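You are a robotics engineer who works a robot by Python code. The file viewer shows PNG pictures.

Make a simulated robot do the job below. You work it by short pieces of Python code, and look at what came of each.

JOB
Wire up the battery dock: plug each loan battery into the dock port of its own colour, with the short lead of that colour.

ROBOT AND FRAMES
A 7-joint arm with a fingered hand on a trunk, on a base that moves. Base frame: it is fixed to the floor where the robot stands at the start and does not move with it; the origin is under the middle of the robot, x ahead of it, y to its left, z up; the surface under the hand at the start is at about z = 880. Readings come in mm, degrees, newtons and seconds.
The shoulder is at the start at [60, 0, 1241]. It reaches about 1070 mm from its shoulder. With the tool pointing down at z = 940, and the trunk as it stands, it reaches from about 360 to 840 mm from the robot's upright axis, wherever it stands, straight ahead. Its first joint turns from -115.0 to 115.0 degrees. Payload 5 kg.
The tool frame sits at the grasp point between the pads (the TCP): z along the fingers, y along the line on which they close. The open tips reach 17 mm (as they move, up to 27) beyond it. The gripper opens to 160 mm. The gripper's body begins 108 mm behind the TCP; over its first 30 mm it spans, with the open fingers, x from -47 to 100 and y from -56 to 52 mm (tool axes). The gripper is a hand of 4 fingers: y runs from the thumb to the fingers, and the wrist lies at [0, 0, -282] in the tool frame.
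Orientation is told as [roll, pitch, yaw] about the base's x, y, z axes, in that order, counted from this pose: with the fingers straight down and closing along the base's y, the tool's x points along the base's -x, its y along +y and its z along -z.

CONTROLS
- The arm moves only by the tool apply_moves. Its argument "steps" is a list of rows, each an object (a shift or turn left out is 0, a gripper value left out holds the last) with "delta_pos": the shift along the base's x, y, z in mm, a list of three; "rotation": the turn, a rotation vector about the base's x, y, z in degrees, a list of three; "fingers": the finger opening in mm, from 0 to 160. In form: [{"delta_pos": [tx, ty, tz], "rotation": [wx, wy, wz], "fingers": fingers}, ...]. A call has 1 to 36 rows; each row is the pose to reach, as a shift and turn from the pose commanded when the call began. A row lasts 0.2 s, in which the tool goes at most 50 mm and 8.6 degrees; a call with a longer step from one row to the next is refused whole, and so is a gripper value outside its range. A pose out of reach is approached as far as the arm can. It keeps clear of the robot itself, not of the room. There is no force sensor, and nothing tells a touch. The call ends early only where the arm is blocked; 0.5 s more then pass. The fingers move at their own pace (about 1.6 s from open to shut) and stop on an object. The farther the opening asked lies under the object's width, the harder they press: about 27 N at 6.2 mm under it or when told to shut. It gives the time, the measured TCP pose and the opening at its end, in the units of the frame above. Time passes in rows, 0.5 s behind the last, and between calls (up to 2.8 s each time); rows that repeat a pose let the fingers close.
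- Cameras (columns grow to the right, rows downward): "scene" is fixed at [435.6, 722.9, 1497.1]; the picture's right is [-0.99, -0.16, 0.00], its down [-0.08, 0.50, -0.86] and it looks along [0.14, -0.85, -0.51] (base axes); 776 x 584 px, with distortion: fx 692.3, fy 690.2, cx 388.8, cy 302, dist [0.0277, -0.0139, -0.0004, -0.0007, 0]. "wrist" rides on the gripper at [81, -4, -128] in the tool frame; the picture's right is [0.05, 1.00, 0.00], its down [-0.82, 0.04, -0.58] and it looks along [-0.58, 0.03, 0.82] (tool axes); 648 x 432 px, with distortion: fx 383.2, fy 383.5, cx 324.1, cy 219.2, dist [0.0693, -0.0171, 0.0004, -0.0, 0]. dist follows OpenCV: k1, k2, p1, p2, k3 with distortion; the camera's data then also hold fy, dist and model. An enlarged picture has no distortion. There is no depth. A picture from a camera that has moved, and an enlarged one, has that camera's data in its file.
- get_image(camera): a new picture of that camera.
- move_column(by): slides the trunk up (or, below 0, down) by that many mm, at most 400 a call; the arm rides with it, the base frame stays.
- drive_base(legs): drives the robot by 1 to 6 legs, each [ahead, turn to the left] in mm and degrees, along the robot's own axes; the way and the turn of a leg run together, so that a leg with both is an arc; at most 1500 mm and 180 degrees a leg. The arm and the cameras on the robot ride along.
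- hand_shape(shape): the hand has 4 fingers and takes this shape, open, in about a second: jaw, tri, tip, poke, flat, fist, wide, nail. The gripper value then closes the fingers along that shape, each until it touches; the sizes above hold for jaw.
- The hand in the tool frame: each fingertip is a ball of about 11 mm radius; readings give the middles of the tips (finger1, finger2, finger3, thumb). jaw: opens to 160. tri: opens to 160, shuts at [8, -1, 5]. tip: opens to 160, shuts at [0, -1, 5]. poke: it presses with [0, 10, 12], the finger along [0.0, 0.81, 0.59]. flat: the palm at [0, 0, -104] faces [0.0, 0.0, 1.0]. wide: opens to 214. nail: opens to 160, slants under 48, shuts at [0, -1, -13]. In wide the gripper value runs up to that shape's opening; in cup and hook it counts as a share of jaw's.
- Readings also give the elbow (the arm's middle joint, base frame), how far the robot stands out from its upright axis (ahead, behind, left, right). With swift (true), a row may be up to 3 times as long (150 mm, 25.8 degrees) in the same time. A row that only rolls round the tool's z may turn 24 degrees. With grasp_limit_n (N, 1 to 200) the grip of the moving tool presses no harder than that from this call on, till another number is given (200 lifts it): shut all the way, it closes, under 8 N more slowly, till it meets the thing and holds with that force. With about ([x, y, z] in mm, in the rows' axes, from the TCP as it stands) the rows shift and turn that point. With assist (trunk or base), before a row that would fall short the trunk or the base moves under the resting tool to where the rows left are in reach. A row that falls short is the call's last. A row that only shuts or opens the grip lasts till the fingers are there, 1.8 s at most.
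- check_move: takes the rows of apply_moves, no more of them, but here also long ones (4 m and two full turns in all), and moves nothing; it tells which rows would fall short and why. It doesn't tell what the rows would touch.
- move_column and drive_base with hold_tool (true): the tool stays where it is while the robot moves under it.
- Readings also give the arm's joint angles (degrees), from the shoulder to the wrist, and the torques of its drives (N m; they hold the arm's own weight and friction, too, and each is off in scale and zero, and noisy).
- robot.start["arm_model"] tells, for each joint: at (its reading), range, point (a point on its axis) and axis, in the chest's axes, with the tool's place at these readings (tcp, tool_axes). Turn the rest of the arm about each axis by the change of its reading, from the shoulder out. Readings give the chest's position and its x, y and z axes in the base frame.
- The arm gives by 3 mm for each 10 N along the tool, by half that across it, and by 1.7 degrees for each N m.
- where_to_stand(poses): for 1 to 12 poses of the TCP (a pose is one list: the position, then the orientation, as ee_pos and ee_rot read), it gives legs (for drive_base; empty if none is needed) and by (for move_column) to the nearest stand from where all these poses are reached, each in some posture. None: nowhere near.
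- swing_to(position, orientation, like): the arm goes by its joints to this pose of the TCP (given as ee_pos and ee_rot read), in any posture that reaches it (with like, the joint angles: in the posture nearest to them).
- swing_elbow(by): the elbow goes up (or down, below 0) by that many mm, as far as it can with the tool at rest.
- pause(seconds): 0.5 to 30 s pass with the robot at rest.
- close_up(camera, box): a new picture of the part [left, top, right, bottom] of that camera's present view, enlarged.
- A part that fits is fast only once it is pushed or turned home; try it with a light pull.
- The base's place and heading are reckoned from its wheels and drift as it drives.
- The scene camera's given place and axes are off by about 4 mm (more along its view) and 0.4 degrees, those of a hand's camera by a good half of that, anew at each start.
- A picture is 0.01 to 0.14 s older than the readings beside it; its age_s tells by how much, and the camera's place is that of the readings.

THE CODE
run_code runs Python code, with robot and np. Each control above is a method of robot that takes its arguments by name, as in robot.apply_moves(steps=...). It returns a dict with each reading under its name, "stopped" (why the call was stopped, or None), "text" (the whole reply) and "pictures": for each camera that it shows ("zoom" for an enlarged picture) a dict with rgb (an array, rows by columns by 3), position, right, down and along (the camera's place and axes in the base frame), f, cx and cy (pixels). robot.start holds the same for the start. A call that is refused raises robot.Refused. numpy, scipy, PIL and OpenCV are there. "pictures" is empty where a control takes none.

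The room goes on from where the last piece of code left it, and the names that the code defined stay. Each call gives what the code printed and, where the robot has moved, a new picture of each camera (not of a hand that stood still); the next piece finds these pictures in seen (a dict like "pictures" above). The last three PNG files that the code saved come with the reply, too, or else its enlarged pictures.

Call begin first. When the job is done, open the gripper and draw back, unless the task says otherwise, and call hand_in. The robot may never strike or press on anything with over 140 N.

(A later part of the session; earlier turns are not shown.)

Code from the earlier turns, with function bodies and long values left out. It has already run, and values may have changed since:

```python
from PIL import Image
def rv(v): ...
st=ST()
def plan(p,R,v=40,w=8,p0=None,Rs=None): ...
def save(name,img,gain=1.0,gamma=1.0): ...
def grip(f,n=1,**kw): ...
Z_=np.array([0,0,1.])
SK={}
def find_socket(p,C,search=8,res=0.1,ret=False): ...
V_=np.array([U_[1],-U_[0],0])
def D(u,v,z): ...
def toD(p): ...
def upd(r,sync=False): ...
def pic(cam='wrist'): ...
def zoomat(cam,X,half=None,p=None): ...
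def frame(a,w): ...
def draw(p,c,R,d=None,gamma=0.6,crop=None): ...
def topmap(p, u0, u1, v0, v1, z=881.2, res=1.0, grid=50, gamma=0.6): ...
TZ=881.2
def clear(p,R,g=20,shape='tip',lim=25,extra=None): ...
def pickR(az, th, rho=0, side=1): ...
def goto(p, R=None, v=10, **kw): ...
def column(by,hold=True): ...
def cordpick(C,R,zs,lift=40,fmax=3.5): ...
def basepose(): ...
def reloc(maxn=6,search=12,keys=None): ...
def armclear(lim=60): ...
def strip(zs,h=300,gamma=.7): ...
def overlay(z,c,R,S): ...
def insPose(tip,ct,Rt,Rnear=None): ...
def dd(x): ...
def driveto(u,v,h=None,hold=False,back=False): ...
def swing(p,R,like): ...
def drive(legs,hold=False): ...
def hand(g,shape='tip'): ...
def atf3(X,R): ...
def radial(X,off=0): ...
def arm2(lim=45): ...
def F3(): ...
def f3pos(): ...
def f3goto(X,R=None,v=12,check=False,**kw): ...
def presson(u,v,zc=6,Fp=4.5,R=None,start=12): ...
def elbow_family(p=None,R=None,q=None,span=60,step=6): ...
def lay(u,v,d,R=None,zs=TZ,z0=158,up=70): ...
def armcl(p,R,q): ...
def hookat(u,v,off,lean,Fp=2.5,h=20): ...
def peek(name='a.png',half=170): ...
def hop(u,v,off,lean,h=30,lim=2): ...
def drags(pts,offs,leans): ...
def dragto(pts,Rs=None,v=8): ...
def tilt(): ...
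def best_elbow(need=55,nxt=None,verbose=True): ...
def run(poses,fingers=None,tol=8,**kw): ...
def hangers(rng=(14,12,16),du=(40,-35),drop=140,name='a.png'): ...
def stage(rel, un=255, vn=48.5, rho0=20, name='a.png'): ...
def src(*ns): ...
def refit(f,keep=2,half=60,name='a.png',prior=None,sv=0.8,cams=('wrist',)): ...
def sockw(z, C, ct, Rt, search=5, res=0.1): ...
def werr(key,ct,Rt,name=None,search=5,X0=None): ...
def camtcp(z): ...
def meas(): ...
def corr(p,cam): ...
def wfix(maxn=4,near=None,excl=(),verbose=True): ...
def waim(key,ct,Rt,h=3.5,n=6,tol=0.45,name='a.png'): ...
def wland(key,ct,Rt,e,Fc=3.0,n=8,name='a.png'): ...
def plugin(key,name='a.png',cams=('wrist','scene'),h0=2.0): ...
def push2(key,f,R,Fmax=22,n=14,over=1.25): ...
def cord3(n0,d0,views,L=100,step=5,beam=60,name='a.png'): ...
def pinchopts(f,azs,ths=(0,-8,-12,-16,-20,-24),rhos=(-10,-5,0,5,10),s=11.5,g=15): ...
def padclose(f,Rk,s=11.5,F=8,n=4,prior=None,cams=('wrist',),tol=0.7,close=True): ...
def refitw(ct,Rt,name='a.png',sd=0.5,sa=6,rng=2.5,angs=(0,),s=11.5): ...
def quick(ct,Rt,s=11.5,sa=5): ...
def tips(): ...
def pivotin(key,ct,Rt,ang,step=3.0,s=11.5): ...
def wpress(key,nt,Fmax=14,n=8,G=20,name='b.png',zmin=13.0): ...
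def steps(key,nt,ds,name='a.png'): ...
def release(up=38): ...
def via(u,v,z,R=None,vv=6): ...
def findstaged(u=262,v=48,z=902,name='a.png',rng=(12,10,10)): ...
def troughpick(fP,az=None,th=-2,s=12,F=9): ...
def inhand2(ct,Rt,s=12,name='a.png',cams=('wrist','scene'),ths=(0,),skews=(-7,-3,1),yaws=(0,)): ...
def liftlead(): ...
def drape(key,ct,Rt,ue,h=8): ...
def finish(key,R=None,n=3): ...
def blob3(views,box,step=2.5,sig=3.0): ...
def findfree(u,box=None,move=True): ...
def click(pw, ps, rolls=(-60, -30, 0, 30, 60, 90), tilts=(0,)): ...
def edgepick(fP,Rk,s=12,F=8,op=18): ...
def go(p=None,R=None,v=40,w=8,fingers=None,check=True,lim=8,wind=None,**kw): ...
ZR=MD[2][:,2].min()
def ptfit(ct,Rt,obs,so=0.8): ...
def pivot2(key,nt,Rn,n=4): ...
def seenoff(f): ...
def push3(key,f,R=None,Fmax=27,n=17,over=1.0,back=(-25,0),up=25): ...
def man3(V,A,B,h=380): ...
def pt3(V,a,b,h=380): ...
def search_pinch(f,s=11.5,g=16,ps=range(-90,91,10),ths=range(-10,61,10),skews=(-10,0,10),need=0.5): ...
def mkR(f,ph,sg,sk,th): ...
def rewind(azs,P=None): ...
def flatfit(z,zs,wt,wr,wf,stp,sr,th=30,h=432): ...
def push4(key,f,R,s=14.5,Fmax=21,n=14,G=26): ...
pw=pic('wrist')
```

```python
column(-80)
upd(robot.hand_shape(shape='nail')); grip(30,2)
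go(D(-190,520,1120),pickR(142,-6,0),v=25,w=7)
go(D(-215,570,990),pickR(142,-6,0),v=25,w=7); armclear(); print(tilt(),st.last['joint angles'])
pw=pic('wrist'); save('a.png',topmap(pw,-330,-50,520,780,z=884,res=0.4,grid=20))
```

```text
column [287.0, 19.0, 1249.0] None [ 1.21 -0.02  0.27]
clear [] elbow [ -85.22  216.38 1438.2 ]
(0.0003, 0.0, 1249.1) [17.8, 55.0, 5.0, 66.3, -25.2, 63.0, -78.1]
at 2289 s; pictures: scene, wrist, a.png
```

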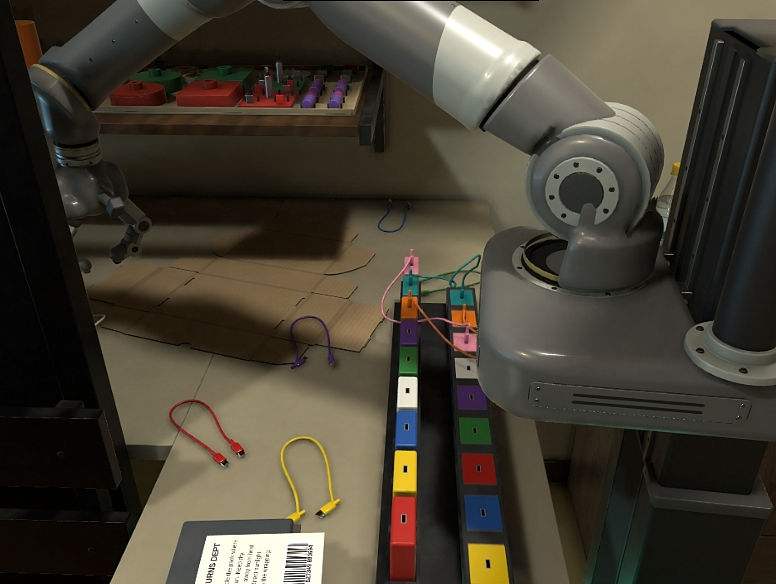

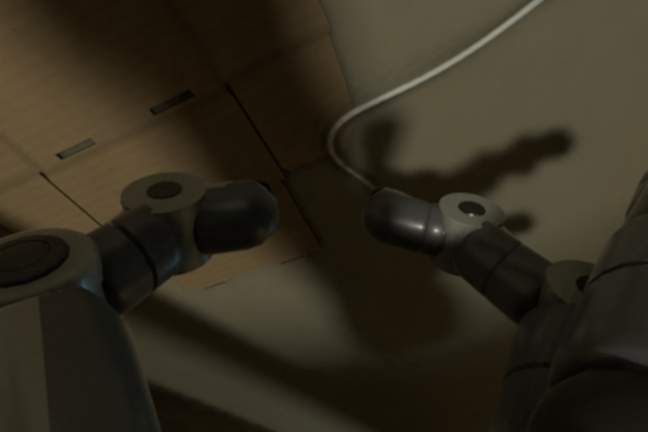

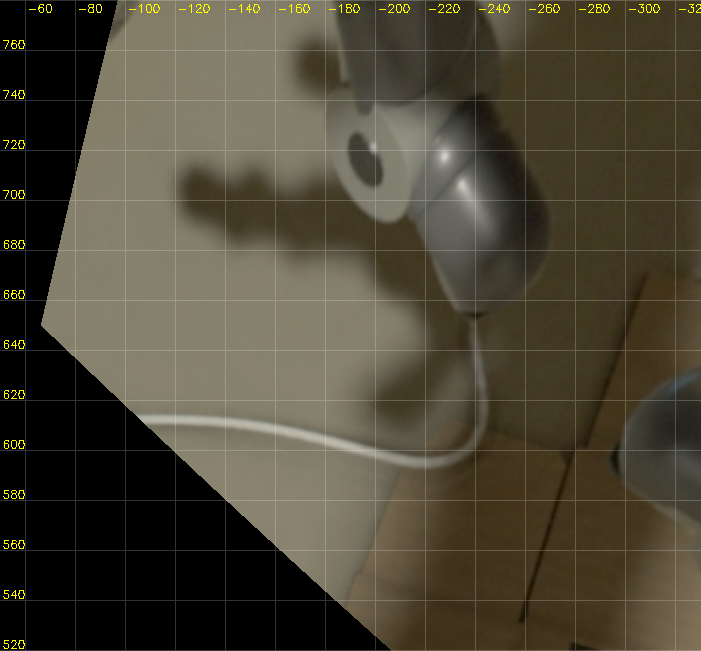

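```python
R=pickR(142,-3,3); C=D(-237,600,886.3)
goto(C-R[:,2]*60,R,v=15); goto(C-R[:,2]*30,R,v=10,check=False); grip(16,1)
pz=zoomat('wrist',C,90); save('a.png',topmap(pz,-270,-205,570,635,z=886.3,res=0.12,grid=10)); print(toD(meas()[0]))
```

```text
[-236.93  600.16  917.4 ]
at 2293 s; pictures: scene, wrist, a.png
```

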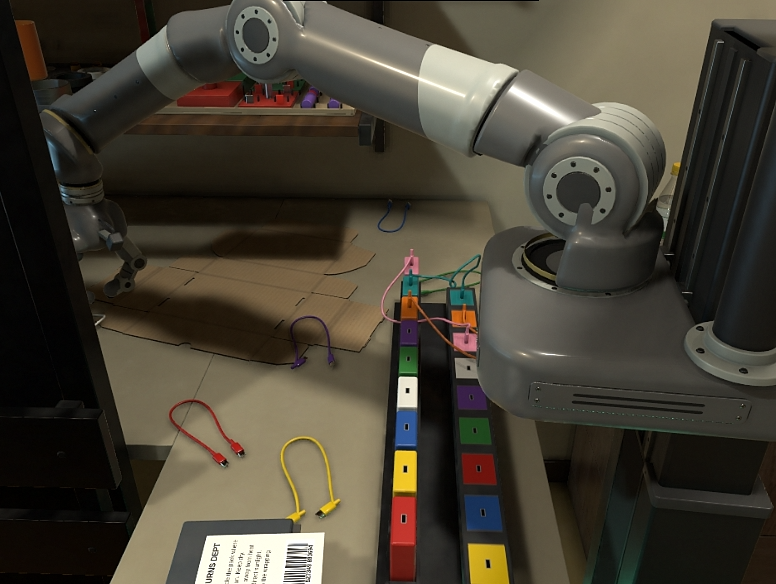

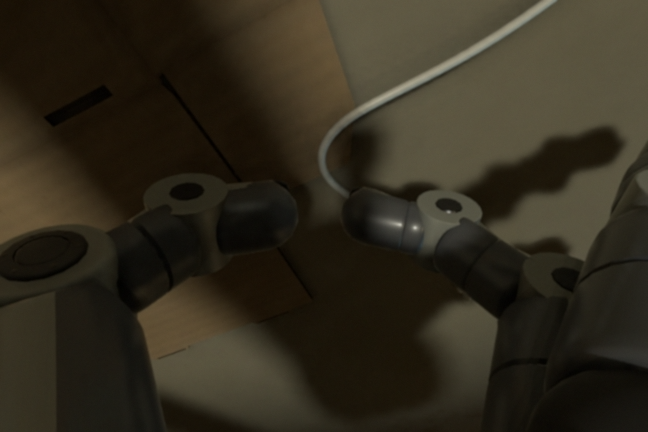

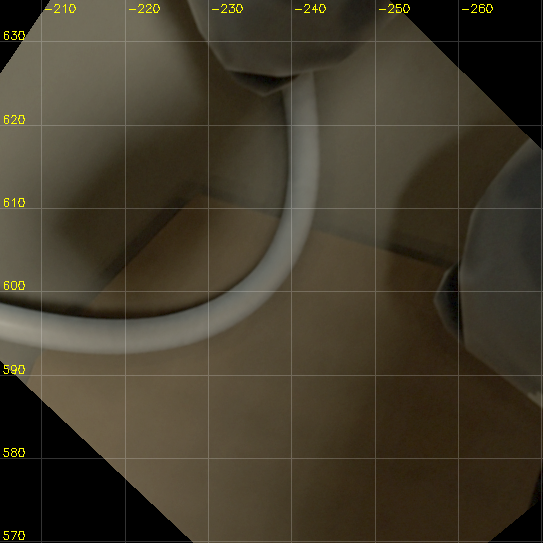

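```python
print(cordpick(D(-236,600.3,886),R,TZ+3.5,lift=40,fmax=4))
z=zoomat('wrist',meas()[0],90); save('a.png',z['rgb'],gamma=.55)
```

```text
touch True [-0.14 -1.54 -0.78]
0.0 [[30.4, 116.7, -8.4], [0.2, 7.4, -10.5], [-30.1, 118.6, -8.9], [0.2, -12.8, -14.5]]
cord above tips 0.33
0.3289473684210526
at 2299 s; pictures: scene, wrist, h.png, a.png
```

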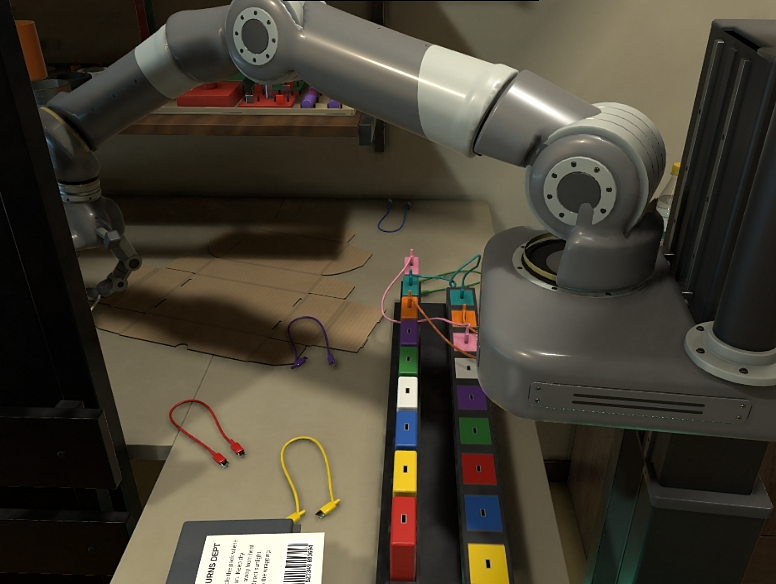

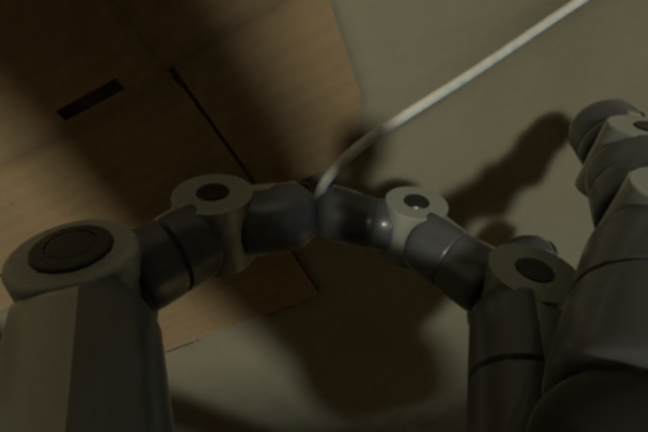

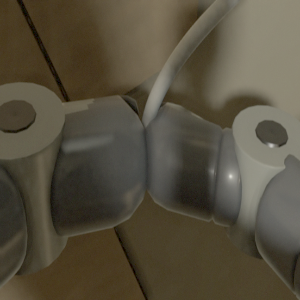

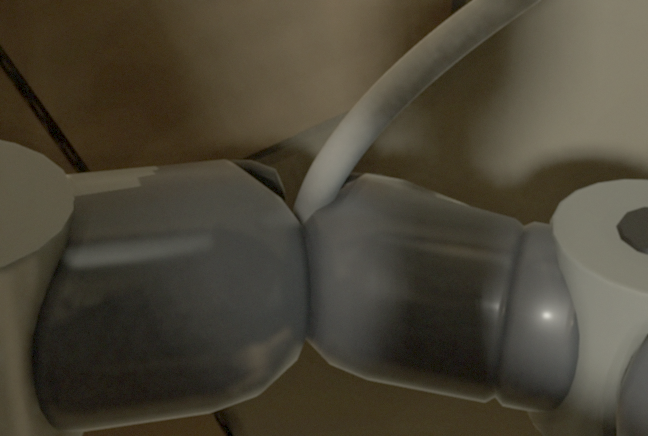

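```python
go(D(-215,615,975),pickR(142,-6,3),v=10,check=False); go(D(-190,615,1030),pickR(142,-8,3),v=10); go(D(-175,590,1090),pickR(142,-8,3),v=10)
go(D(-130,420,1190),pickR(140,0,8),v=16,w=4); upd(robot.pause(seconds=1)); armclear()
```

```text
clear [] elbow [ -27.5    40.14 1603.6 ]
at 2312 s; pictures: scene, wrist
```

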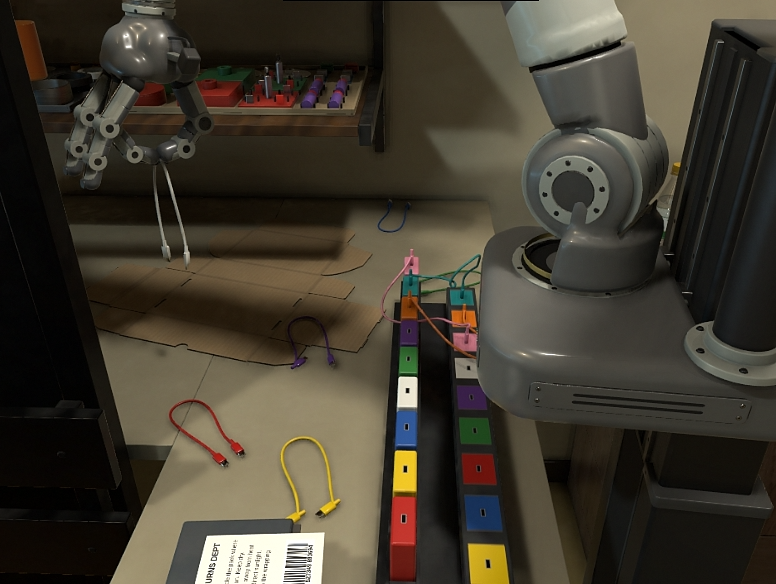

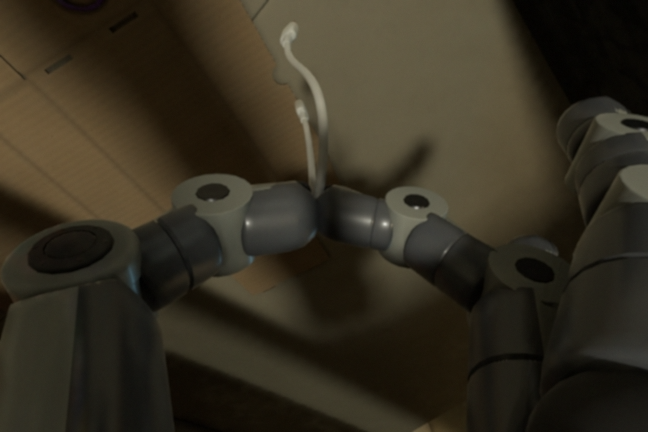

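```python
go(D(-10,340,1200),pickR(135,0,12),v=16,w=4); column(80)
drive([[-383,0]])
go(D(40,40,1180),pickR(130,0,15),v=16,w=4); reloc(); print(basepose())
go(D(212,50,1180),pickR(97,0,20),v=16,w=4); go(D(212,50,1100),v=12); upd(robot.pause(seconds=2))
hs=hangers(du=(14,),drop=145,rng=(14,14,14))
```

```text
Traceback (most recent call last):
  File "code368", line 1, in <module>
    go(D(-10,340,1200),pickR(135,0,12),v=16,w=4); column(80)
    ~~^^^^^^^^^^^^^^^^^^^^^^^^^^^^^^^^^^^^^^^^^^
  File "code306", line 5, in go
    return _go0(p,R,v,w,fingers,check,lim,wind,**kw)
  File "code47", line 25, in go
    if wc: raise RuntimeError(f'path not clear: {wc}')
           ^^^^^^^^^^^^^^^^^^^^^^^^^^^^^^^^^^^^^^^^^^^
RuntimeError: path not clear: {('outer', 'panel'): -6.1}
at 2312 s; pictures: none, as the robot has not moved
```

```python
go(D(-110,330,1200),pickR(135,0,12),v=16,w=4); go(D(-20,280,1200),v=16); column(80)
drive([[-383,0]])
go(D(40,40,1180),pickR(130,0,15),v=16,w=4); reloc(); print(basepose())
go(D(212,50,1180),pickR(97,0,20),v=16,w=4); go(D(212,50,1100),v=12); upd(robot.pause(seconds=2))
hs=hangers(du=(14,),drop=145,rng=(14,14,14))
```

```text
column [285.9, 19.1, 1328.5] None [ 1.12 -0.23 -0.57]
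drive None base (u,v),heading (array([  79.92, -547.41]), np.float64(-4.611752461633641)) tool [  16.39 -108.09 1199.73] err [ 1.12 -0.23 -0.57]
reloc ['Pwhite', 'Ppurple', 'Bgreen', 'Bwhite'] [ 1.93 -0.47 -0.22 -0.04  0.07 -0.34] res 1.9 ok True
(array([  82.66, -545.12]), np.float64(-4.9492262913978715))
hanger rel [  21.47   -7.57 -151.66] w [0.65 0.75 0.08] score 0.40
at 2337 s; pictures: scene, wrist, a.png
```

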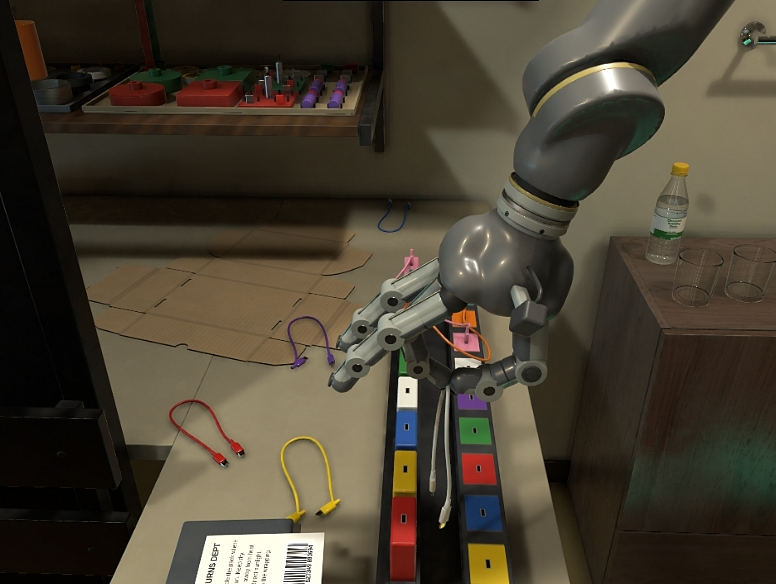

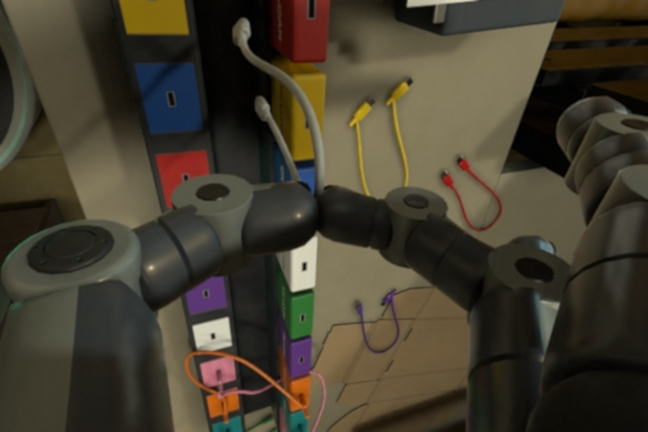

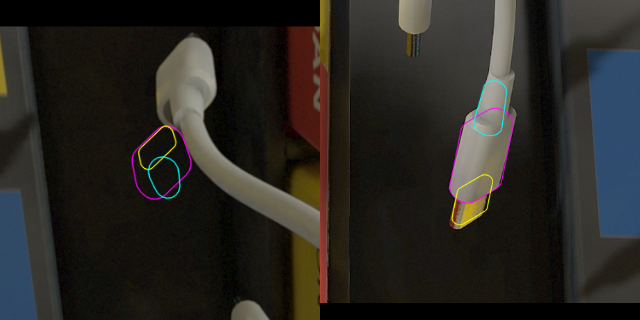

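```python
hs=hangers(du=(40,-22),drop=145,rng=(14,14,14)); print([dd(h['R'][:,2]) for h in hs])
```

```text
hanger rel [  39.68   -6.19 -131.17] w [0.71 0.68 0.16] score 0.50
hanger rel [  -5.32    3.76 -134.47] w [0.99 0.1  0.01] score 0.78
[array([ 0.09,  0.13, -0.99]), array([ 0.01, -0.  , -1.  ])]
at 2337 s; pictures: a.png
```

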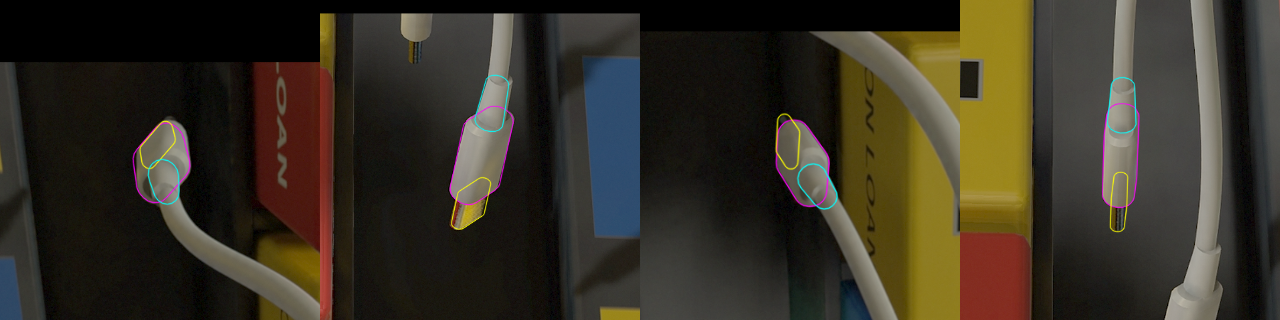

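```python
stage(toD(hs[1]['c'])-toD(meas()[0]),un=258); reloc()
```

```text
reloc ['Ppurple', 'Pgreen', 'Pred', 'Pyellow', 'Bred'] [-0.68  0.48  0.28 -0.06 -0.03  0.02] res 0.8 ok True
at 2351 s; pictures: scene, wrist, a.png
```

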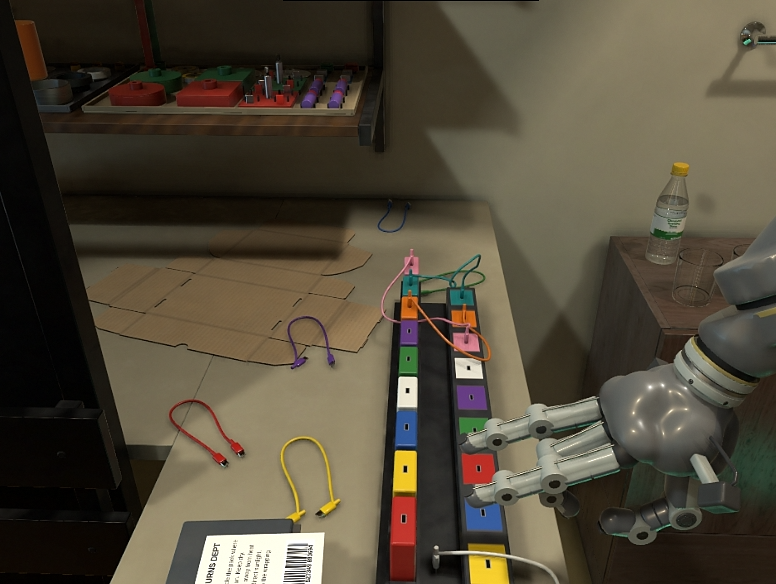

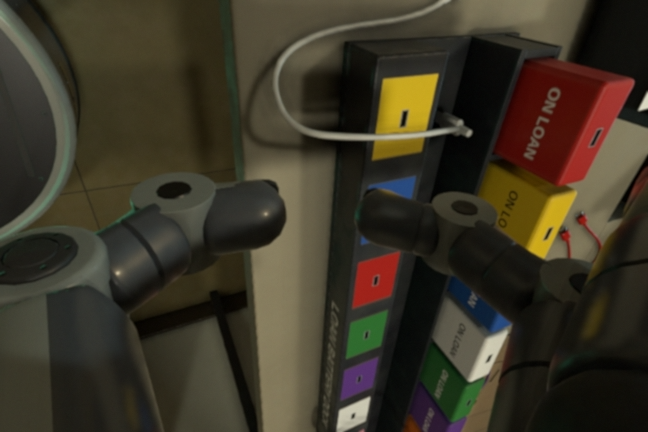

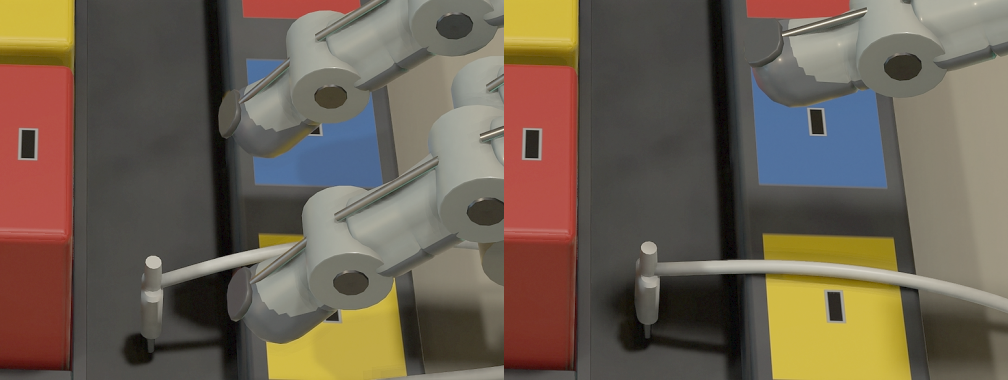

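```python
fP=findstaged(u=260); print(toD(fP['c']),dd(fP['R'][:,0]),dd(fP['R'][:,2]))
```

```text
plug c [250.17  50.46 900.37] a [-0.  0. -1.] w [ 0.99 -0.15 -0.  ] score 0.61 offs [-0.42 -0.17  0.06]
[250.17  50.46 900.37] [ 0.99 -0.15 -0.  ] [-0.  0. -1.]
at 2351 s; pictures: a.png
```

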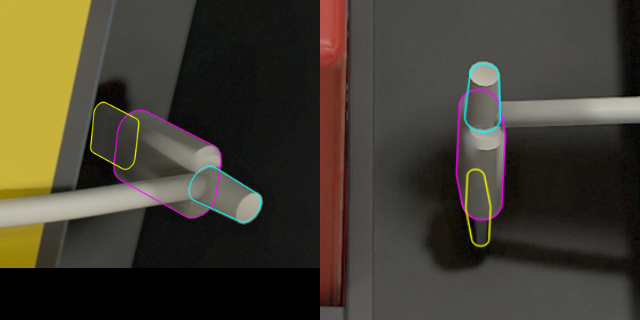

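```python
ct,Rt=troughpick(fP)
```

```text
yaw -8 az 194 [(-0.0, 'thumb', 'rack'), (0.2, 'thumb', 'bats'), (7.9, 'finger', 'rack')]
refit c [250.25  50.26 900.77] as seen now [248.75  50.33 901.21] a [ 0.  0. -1.] w [ 0.99 -0.15 -0.  ] score 0.63
refit c [250.22  50.31 900.65] as seen now [248.92  50.14 900.84] a [-0.  0. -1.] w [ 0.99 -0.15 -0.  ] score 0.64
  pinch error (tool) [ 0.54 -0.46  7.39]
refit c [250.25  50.3  900.66] as seen now [249.28  50.19 900.88] a [-0.  0. -1.] w [ 0.99 -0.15 -0.  ] score 0.64
  pinch error (tool) [0.15 0.6  1.13]
refit c [250.1   50.37 900.54] as seen now [247.93  50.36 900.74] a [-0.  0. -1.] w [ 0.99 -0.15 -0.  ] score 0.63
  pinch error (tool) [ 0.18 -0.44  1.12]
refit c [250.13  50.45 900.52] as seen now [248.47  51.26 901.13] a [ 0.  0. -1.] w [ 0.99 -0.15 -0.  ] score 0.64
  pinch error (tool) [ 0.63  0.32 -0.82]
gap 6.7 [[30.0, 103.3, 1.3], [-0.2, 11.3, 5.1], [-29.5, 108.7, -2.0], [-0.8, -14.9, 3.0]]
in hand [ 2.53 -3.28 15.78] pinch [ 0.29 -2.72  4.01] theta 10.8 skew -2.7 w [0.02 1.   0.04] score 0.28 6.6
at 2372 s; pictures: scene, wrist, b.png, a.png
```

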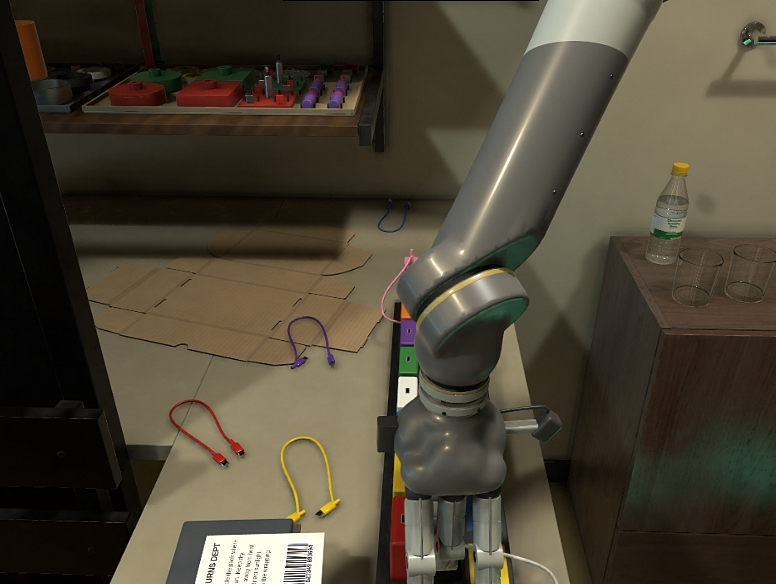

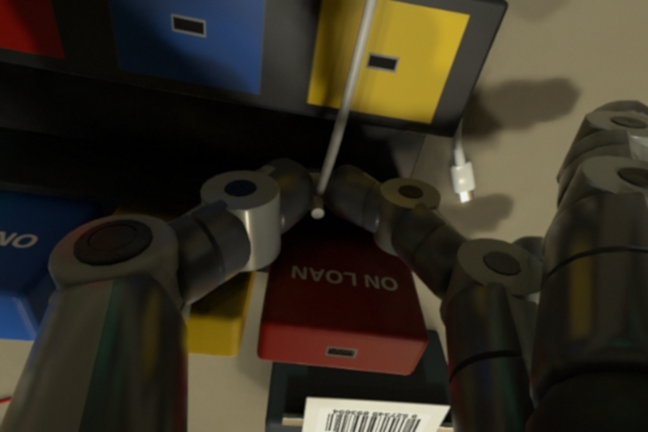

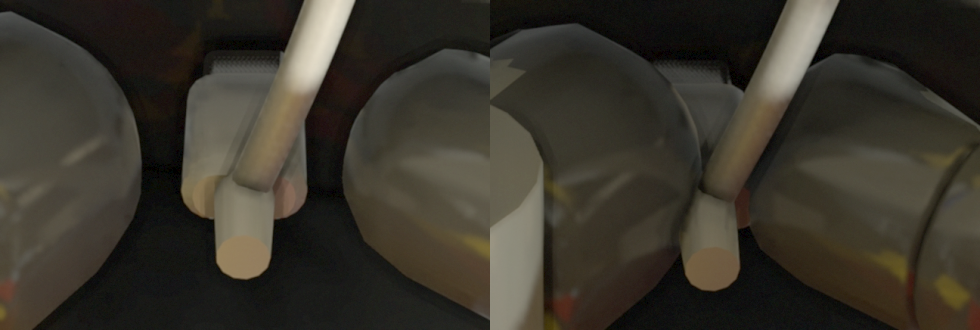

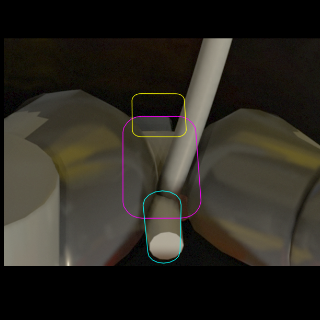

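```python
liftlead(); ct,Rt=inhand2(ct,Rt,ths=(0,-8))
```

```text
in hand [ 1.61 -3.17 16.37] pinch [ 3.31 -2.36  4.52] theta -8.2 skew -3.9 w [0.27 0.96 0.1 ] [0.31, 0.27, 0.28, 0.41, 0.42, 0.39] [ 1.8  -1.29  2.45] 5.5
at 2394 s; pictures: scene, wrist, a.png
```

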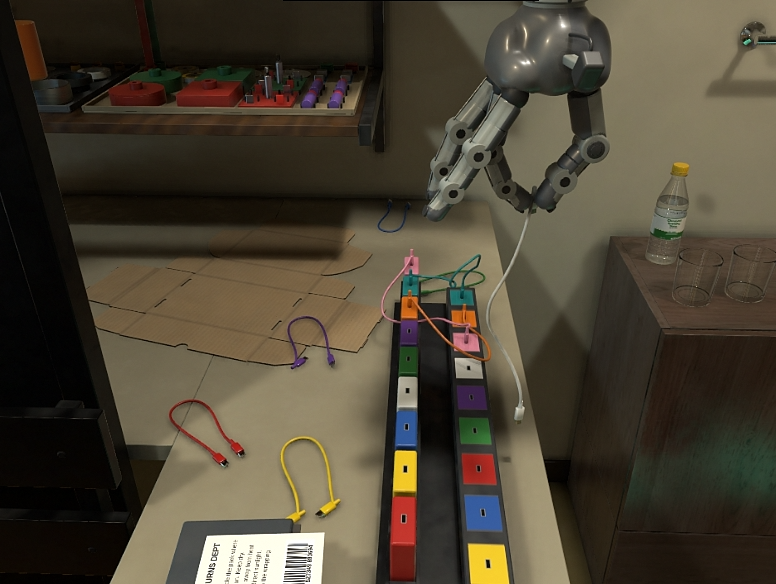

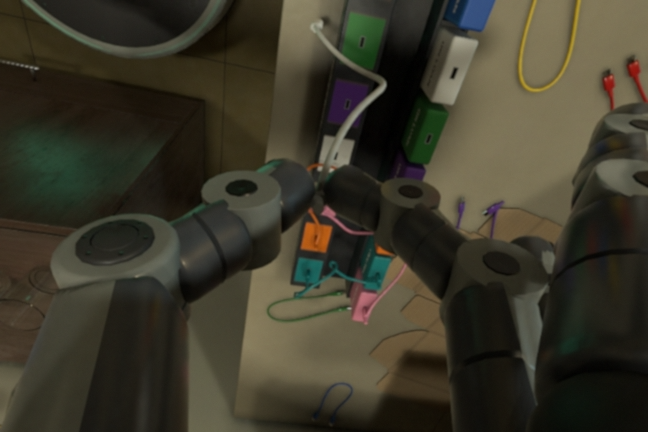

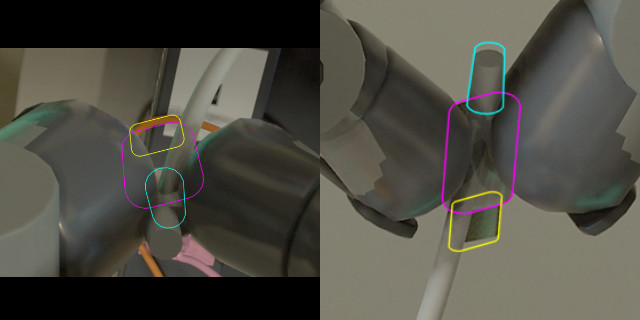

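```python
pm,Rm=meas(); X=pm+Rm@np.array([0,-1,9]); z=zoomat('wrist',X,40); zs=zoomat('scene',X,20)
save('a.png',strip([z,zs],480),gamma=.5); print(st.last['fingertips'],st.last['finger_gap'])
```

```text
[[28.9, 105.2, 0.2], [0.7, 10.4, 5.9], [-30.3, 94.1, 4.8], [0.2, -15.5, 4.4]] 5.5
at 2397 s; pictures: a.png
```

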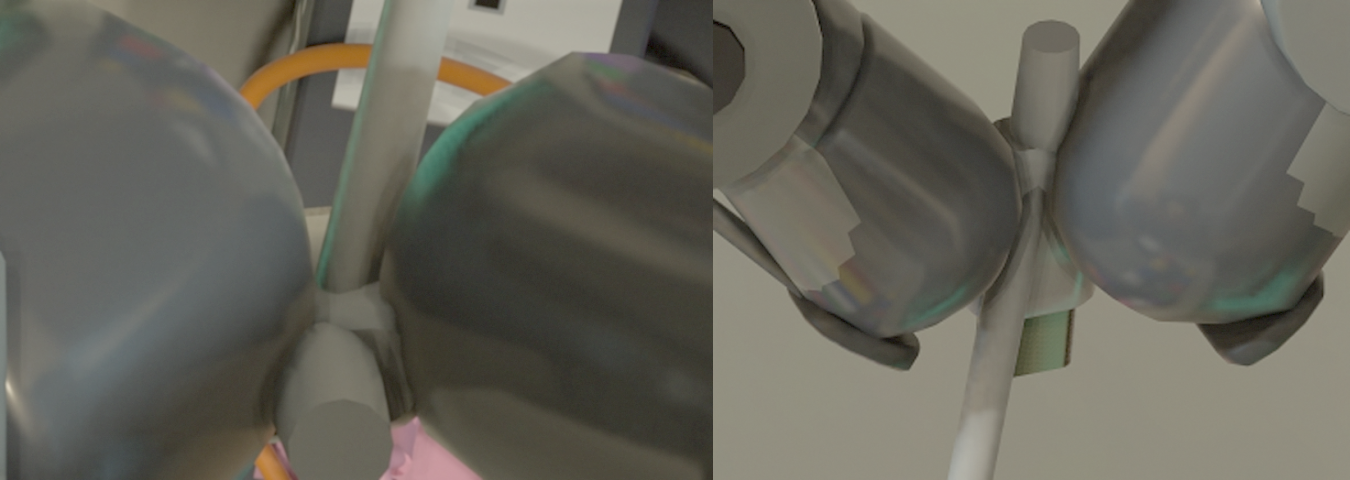

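```python
k=zs['rgb'].shape[0]/480; kw=z['rgb'].shape[0]/480
S_=lambda x,y:(np.array([x-713.4,y]))*k
obs=[(z,[0,0,ZR],np.array([343,438])*kw),(zs,[0,0,ZR],S_(1051,36)),(zs,[-3.9,0,7.1],S_(1069,362)),(zs,[-5.2,0,-0.1],S_(1093,292)),(zs,[5.2,0,-16.4],S_(994,128)),(zs,[5.2,0,-0.1],S_(970,305))]
ct1,Rt1=ptfit(np.array([-4,-2,16.]),frame(np.array([-0.1,0,1.]),[0,1.,0]),obs,so=1.0)
print('pads in plug frame',Rt1.T@(np.array([0.4,-2.5,5.1])-ct1))
f=dict(c=pm+Rm@ct1,R=Rm@Rt1); save('a.png',np.hstack([draw(z,f['c'],f['R'],crop=20),draw(zs,f['c'],f['R'],crop=20)]))
```

```text
in hand [-4.53 -3.4  16.06] theta -12.1 skew -4.2 w [-0.01  1.    0.07] res [ 0.    0.01  0.65 -0.42  0.15  0.14  0.11 -0.2  -0.78  0.65 -0.13 -0.15] [ 0.03 -0.62  0.25]
pads in plug frame [  0.05  -2.51 -11.79]
at 2397 s; pictures: a.png
```

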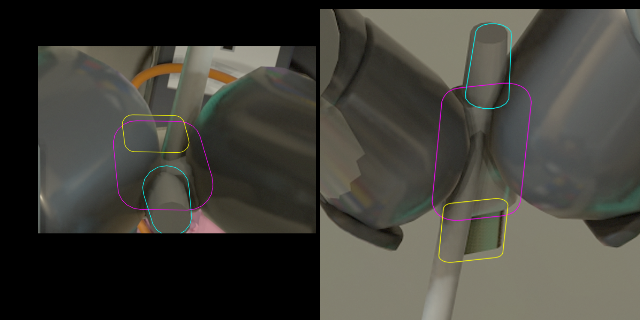

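```python
ct,Rt=ct1,Rt1; key='Bwhite'
def relieftop(name='a.png'):
    pm,Rm=meas(); z=zoomat('wrist',pm+Rm@np.array([0,-1,9]),40); im=draw(z,pm+Rm@ct,Rm@Rt); save(name,np.hstack([im,255*(z['rgb']/255.)**.5])); return z
drape(key,ct,Rt,15,h=10); print(st.last['finger_gap'],st.last['fingertips']); z=relieftop()
```

```text
[1.   0.   0.07] [ 0.07 -0.21 -0.98] [(4.0, 'thumb', 'bats'), (5.9, 'finger', 'bats')]
3.6 [[30.5, 104.1, -1.4], [-0.1, 12.1, 6.0], [-30.1, 105.1, -1.0], [0.2, -15.5, 4.4]]
at 2419 s; pictures: scene, wrist, a.png
```

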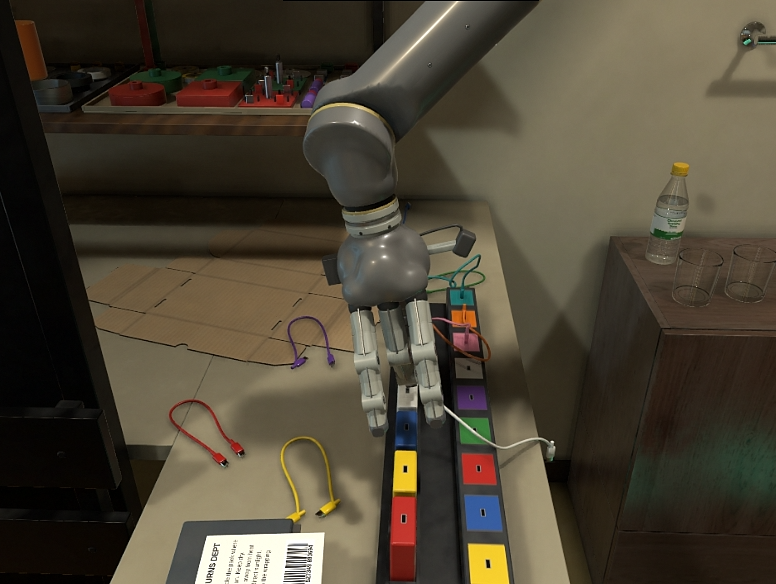

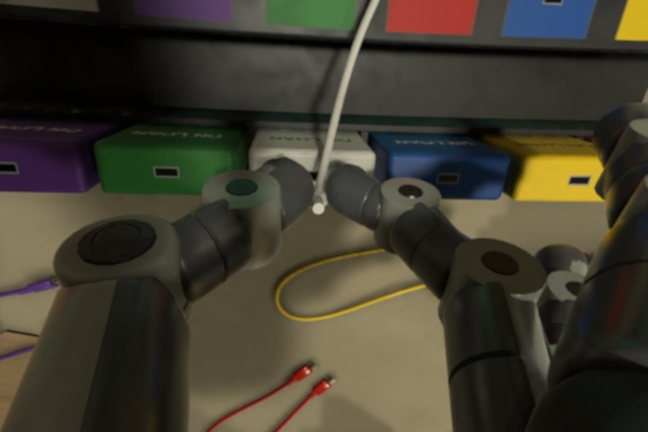

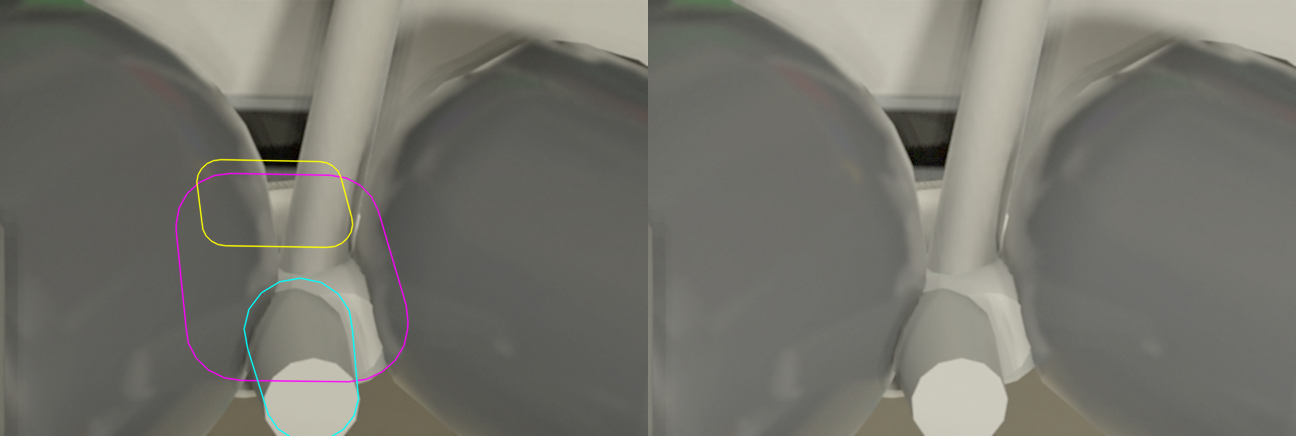

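```python
pm,Rm=meas(); ims=[]; cands=[]
top=ct+ZR*Rt[:,2]
for yw,dth in ((-8,-2),(-12,-2),(-16,-3)):
    R2=rv([0,dth,0])@rv(Rt[:,2]*yw)@Rt; c2=top-ZR*R2[:,2]; cands.append((c2,R2)); ims.append(draw(z,pm+Rm@c2,Rm@R2)[60:,130:470]); print(R2[:,0],c2)
save('a.png',np.hstack(ims+[255*(z['rgb'][60:,130:470]/255.)**.8]))
```

```text
[0.12 0.99 0.1 ] [-5.4  -3.4  15.86]
[0.19 0.97 0.12] [-5.4  -3.4  15.86]
[0.25 0.96 0.14] [-5.83 -3.4  15.75]
at 2419 s; pictures: a.png
```

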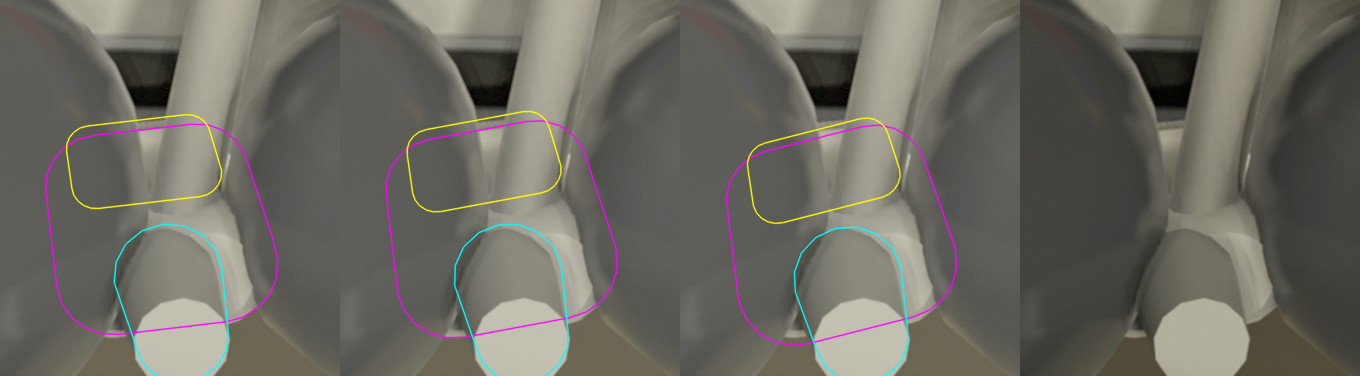

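```python
R2=rv([0,-2.5,0])@rv(Rt[:,2]*-9)@Rt; ct=top-ZR*R2[:,2]; Rt=R2
pI,RI=insPose(SK[key]+Z_*3,ct,Rt); print(clear(pI-Z_*8,RI,7,'tip',12),dd(RI[:,1]),dd(RI[:,2]))
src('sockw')
e=waim(key,ct,Rt,h=6,n=3)
```

```text
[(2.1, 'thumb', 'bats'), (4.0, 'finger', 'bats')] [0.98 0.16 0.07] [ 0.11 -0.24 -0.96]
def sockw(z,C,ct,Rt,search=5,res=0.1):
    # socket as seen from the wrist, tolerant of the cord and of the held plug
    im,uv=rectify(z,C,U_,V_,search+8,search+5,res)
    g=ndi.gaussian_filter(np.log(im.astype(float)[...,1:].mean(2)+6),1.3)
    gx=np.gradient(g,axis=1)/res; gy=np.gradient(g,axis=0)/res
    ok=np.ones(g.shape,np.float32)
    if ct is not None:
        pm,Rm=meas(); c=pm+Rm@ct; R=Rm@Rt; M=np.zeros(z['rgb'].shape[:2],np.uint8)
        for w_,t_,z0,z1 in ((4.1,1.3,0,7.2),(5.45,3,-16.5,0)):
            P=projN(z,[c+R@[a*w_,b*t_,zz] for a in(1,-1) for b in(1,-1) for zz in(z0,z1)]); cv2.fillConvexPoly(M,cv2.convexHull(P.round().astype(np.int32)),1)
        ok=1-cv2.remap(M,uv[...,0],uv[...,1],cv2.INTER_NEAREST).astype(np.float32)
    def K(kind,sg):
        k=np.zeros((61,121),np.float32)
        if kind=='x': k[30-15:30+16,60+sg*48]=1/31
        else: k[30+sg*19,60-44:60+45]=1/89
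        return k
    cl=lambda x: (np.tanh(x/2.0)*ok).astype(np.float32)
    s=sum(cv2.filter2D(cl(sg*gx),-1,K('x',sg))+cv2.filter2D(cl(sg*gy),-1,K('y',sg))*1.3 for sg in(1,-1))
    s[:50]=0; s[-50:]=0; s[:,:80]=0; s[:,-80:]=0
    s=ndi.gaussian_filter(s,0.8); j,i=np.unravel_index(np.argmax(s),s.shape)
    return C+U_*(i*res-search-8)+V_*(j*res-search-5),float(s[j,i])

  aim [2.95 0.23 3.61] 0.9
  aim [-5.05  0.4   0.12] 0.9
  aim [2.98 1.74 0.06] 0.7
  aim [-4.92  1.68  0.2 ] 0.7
at 2423 s; pictures: scene, wrist, a.png
```

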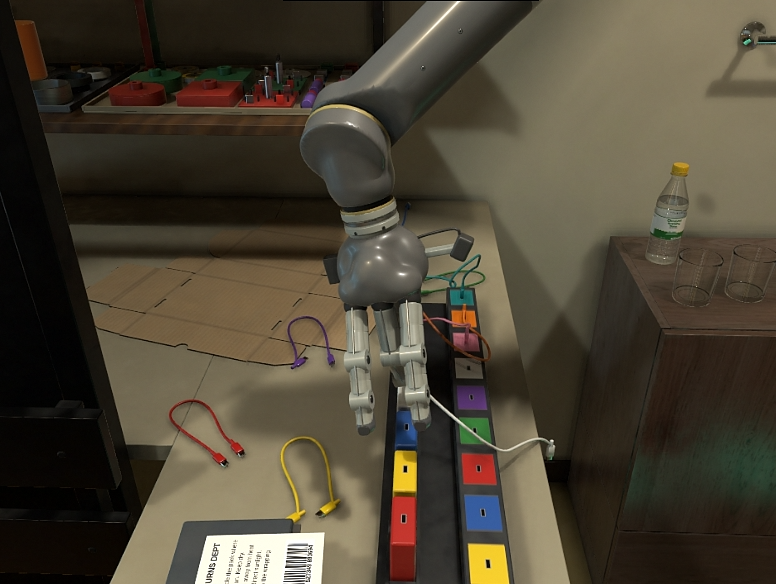

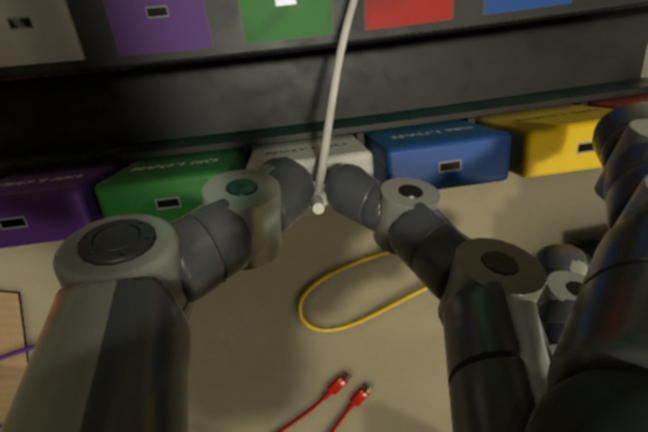

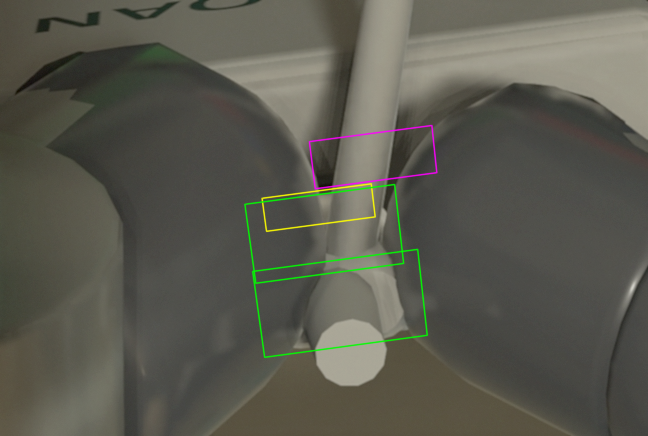

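```python
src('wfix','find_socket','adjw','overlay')
run(plan(st.p+Z_*10+V_*14,st.R,v=6))
def seesock(k,search=5):
    z=zoomat('wrist',SK[k],54); uv,s,Xs=find_socket(z,SK[k],search); return Xs,s,z
M={}
for k_ in ('Bgreen','Bwhite','Bblue','Bpurple'):
    Xs,s,z=seesock(k_); M[k_]=Xs; print(k_,dd(Xs-SK[k_]).round(2),round(s,1))
e,s,X=werr(key,ct,Rt,name='a.png'); print(dd(X-SK[key]),s)
```

```text
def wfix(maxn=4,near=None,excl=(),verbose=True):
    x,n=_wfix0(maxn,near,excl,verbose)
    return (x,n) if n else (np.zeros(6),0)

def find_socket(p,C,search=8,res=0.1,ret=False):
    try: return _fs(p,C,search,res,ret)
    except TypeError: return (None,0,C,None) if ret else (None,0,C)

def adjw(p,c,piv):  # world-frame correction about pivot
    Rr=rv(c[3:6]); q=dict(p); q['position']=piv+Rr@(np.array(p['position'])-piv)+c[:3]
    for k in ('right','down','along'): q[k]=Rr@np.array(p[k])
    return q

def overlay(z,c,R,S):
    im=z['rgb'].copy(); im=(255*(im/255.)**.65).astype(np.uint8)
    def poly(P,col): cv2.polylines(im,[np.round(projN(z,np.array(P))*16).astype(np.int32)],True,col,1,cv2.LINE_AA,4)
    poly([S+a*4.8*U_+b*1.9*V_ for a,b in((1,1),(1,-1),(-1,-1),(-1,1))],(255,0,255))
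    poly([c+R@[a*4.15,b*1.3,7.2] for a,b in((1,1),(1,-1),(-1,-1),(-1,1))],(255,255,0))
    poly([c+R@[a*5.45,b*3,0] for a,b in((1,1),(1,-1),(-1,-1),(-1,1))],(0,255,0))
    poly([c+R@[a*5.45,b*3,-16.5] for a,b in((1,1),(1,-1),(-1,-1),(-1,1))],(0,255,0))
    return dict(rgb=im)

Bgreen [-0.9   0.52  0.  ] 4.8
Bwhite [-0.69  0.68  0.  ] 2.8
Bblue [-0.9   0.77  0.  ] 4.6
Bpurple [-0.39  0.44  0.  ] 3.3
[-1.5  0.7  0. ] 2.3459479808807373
at 2424 s; pictures: scene, wrist, a.png
```

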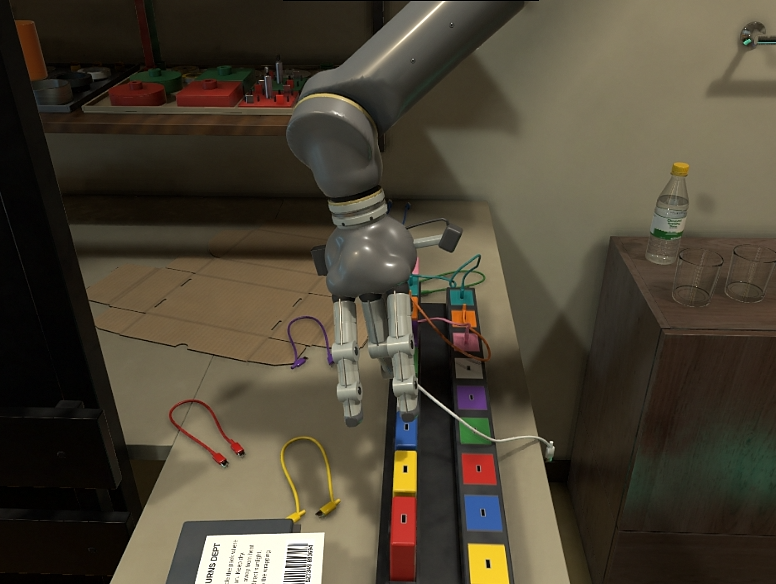

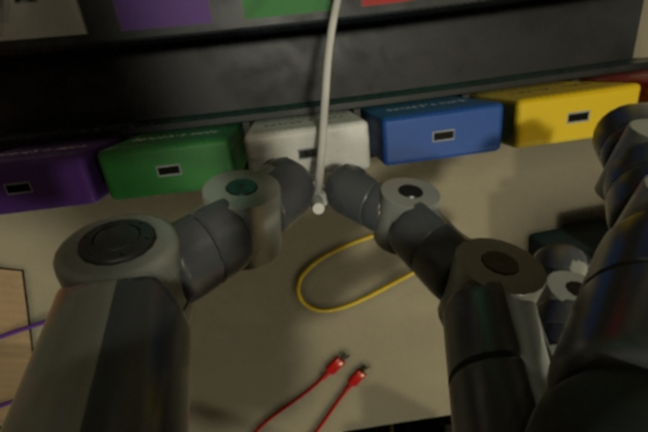

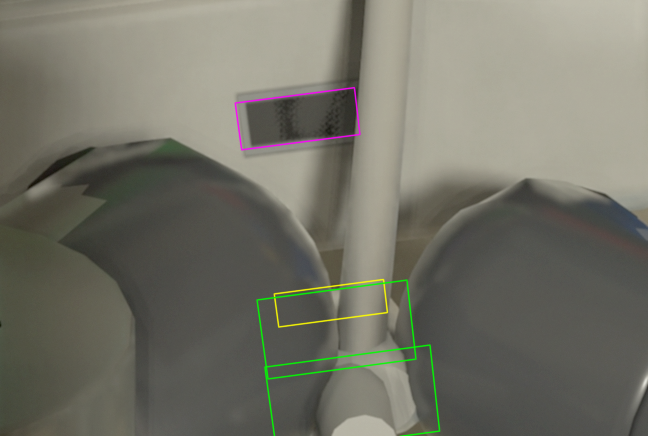

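```python
werr0=werr
def werr(key,ct,Rt,name=None,search=5,X0=None):
    nb=getattr(st,'nb',None)
    if not nb: return werr0(key,ct,Rt,name,search,X0)
    pm,Rm=meas(); c=pm+Rm@ct; R=Rm@Rt; tip=c+7.2*R[:,2]; O=[]; ss=[]
    for k_,d in nb.items():
        Xs,s,_=seesock(k_,4); ss.append(s)
        if s>2.8: O.append(Xs-SK[k_]+d)
    X=SK[key]+(np.mean(O,0) if O else 0)
    z=zoomat('wrist',(SK[key]+c)/2+Z_*1,54); o=overlay(z,c,R,X)['rgb']; st.ov=o; st.z=z; st.X=X
    if name: Image.fromarray(o).save(name)
    return tip-X,min(ss),X
st.nb={k_:(M['Bwhite']-SK['Bwhite'])-(M[k_]-SK[k_]) for k_ in ('Bgreen','Bblue')}
e=waim(key,ct,Rt,h=3,n=6,name='b.png')
```

```text
aim [-0.54 10.97 12.99] 4.5
  aim [1.66 1.3  0.74] 4.5
  aim [0.11 0.4  0.92] 4.4
at 2425 s; pictures: scene, wrist, b.png
```

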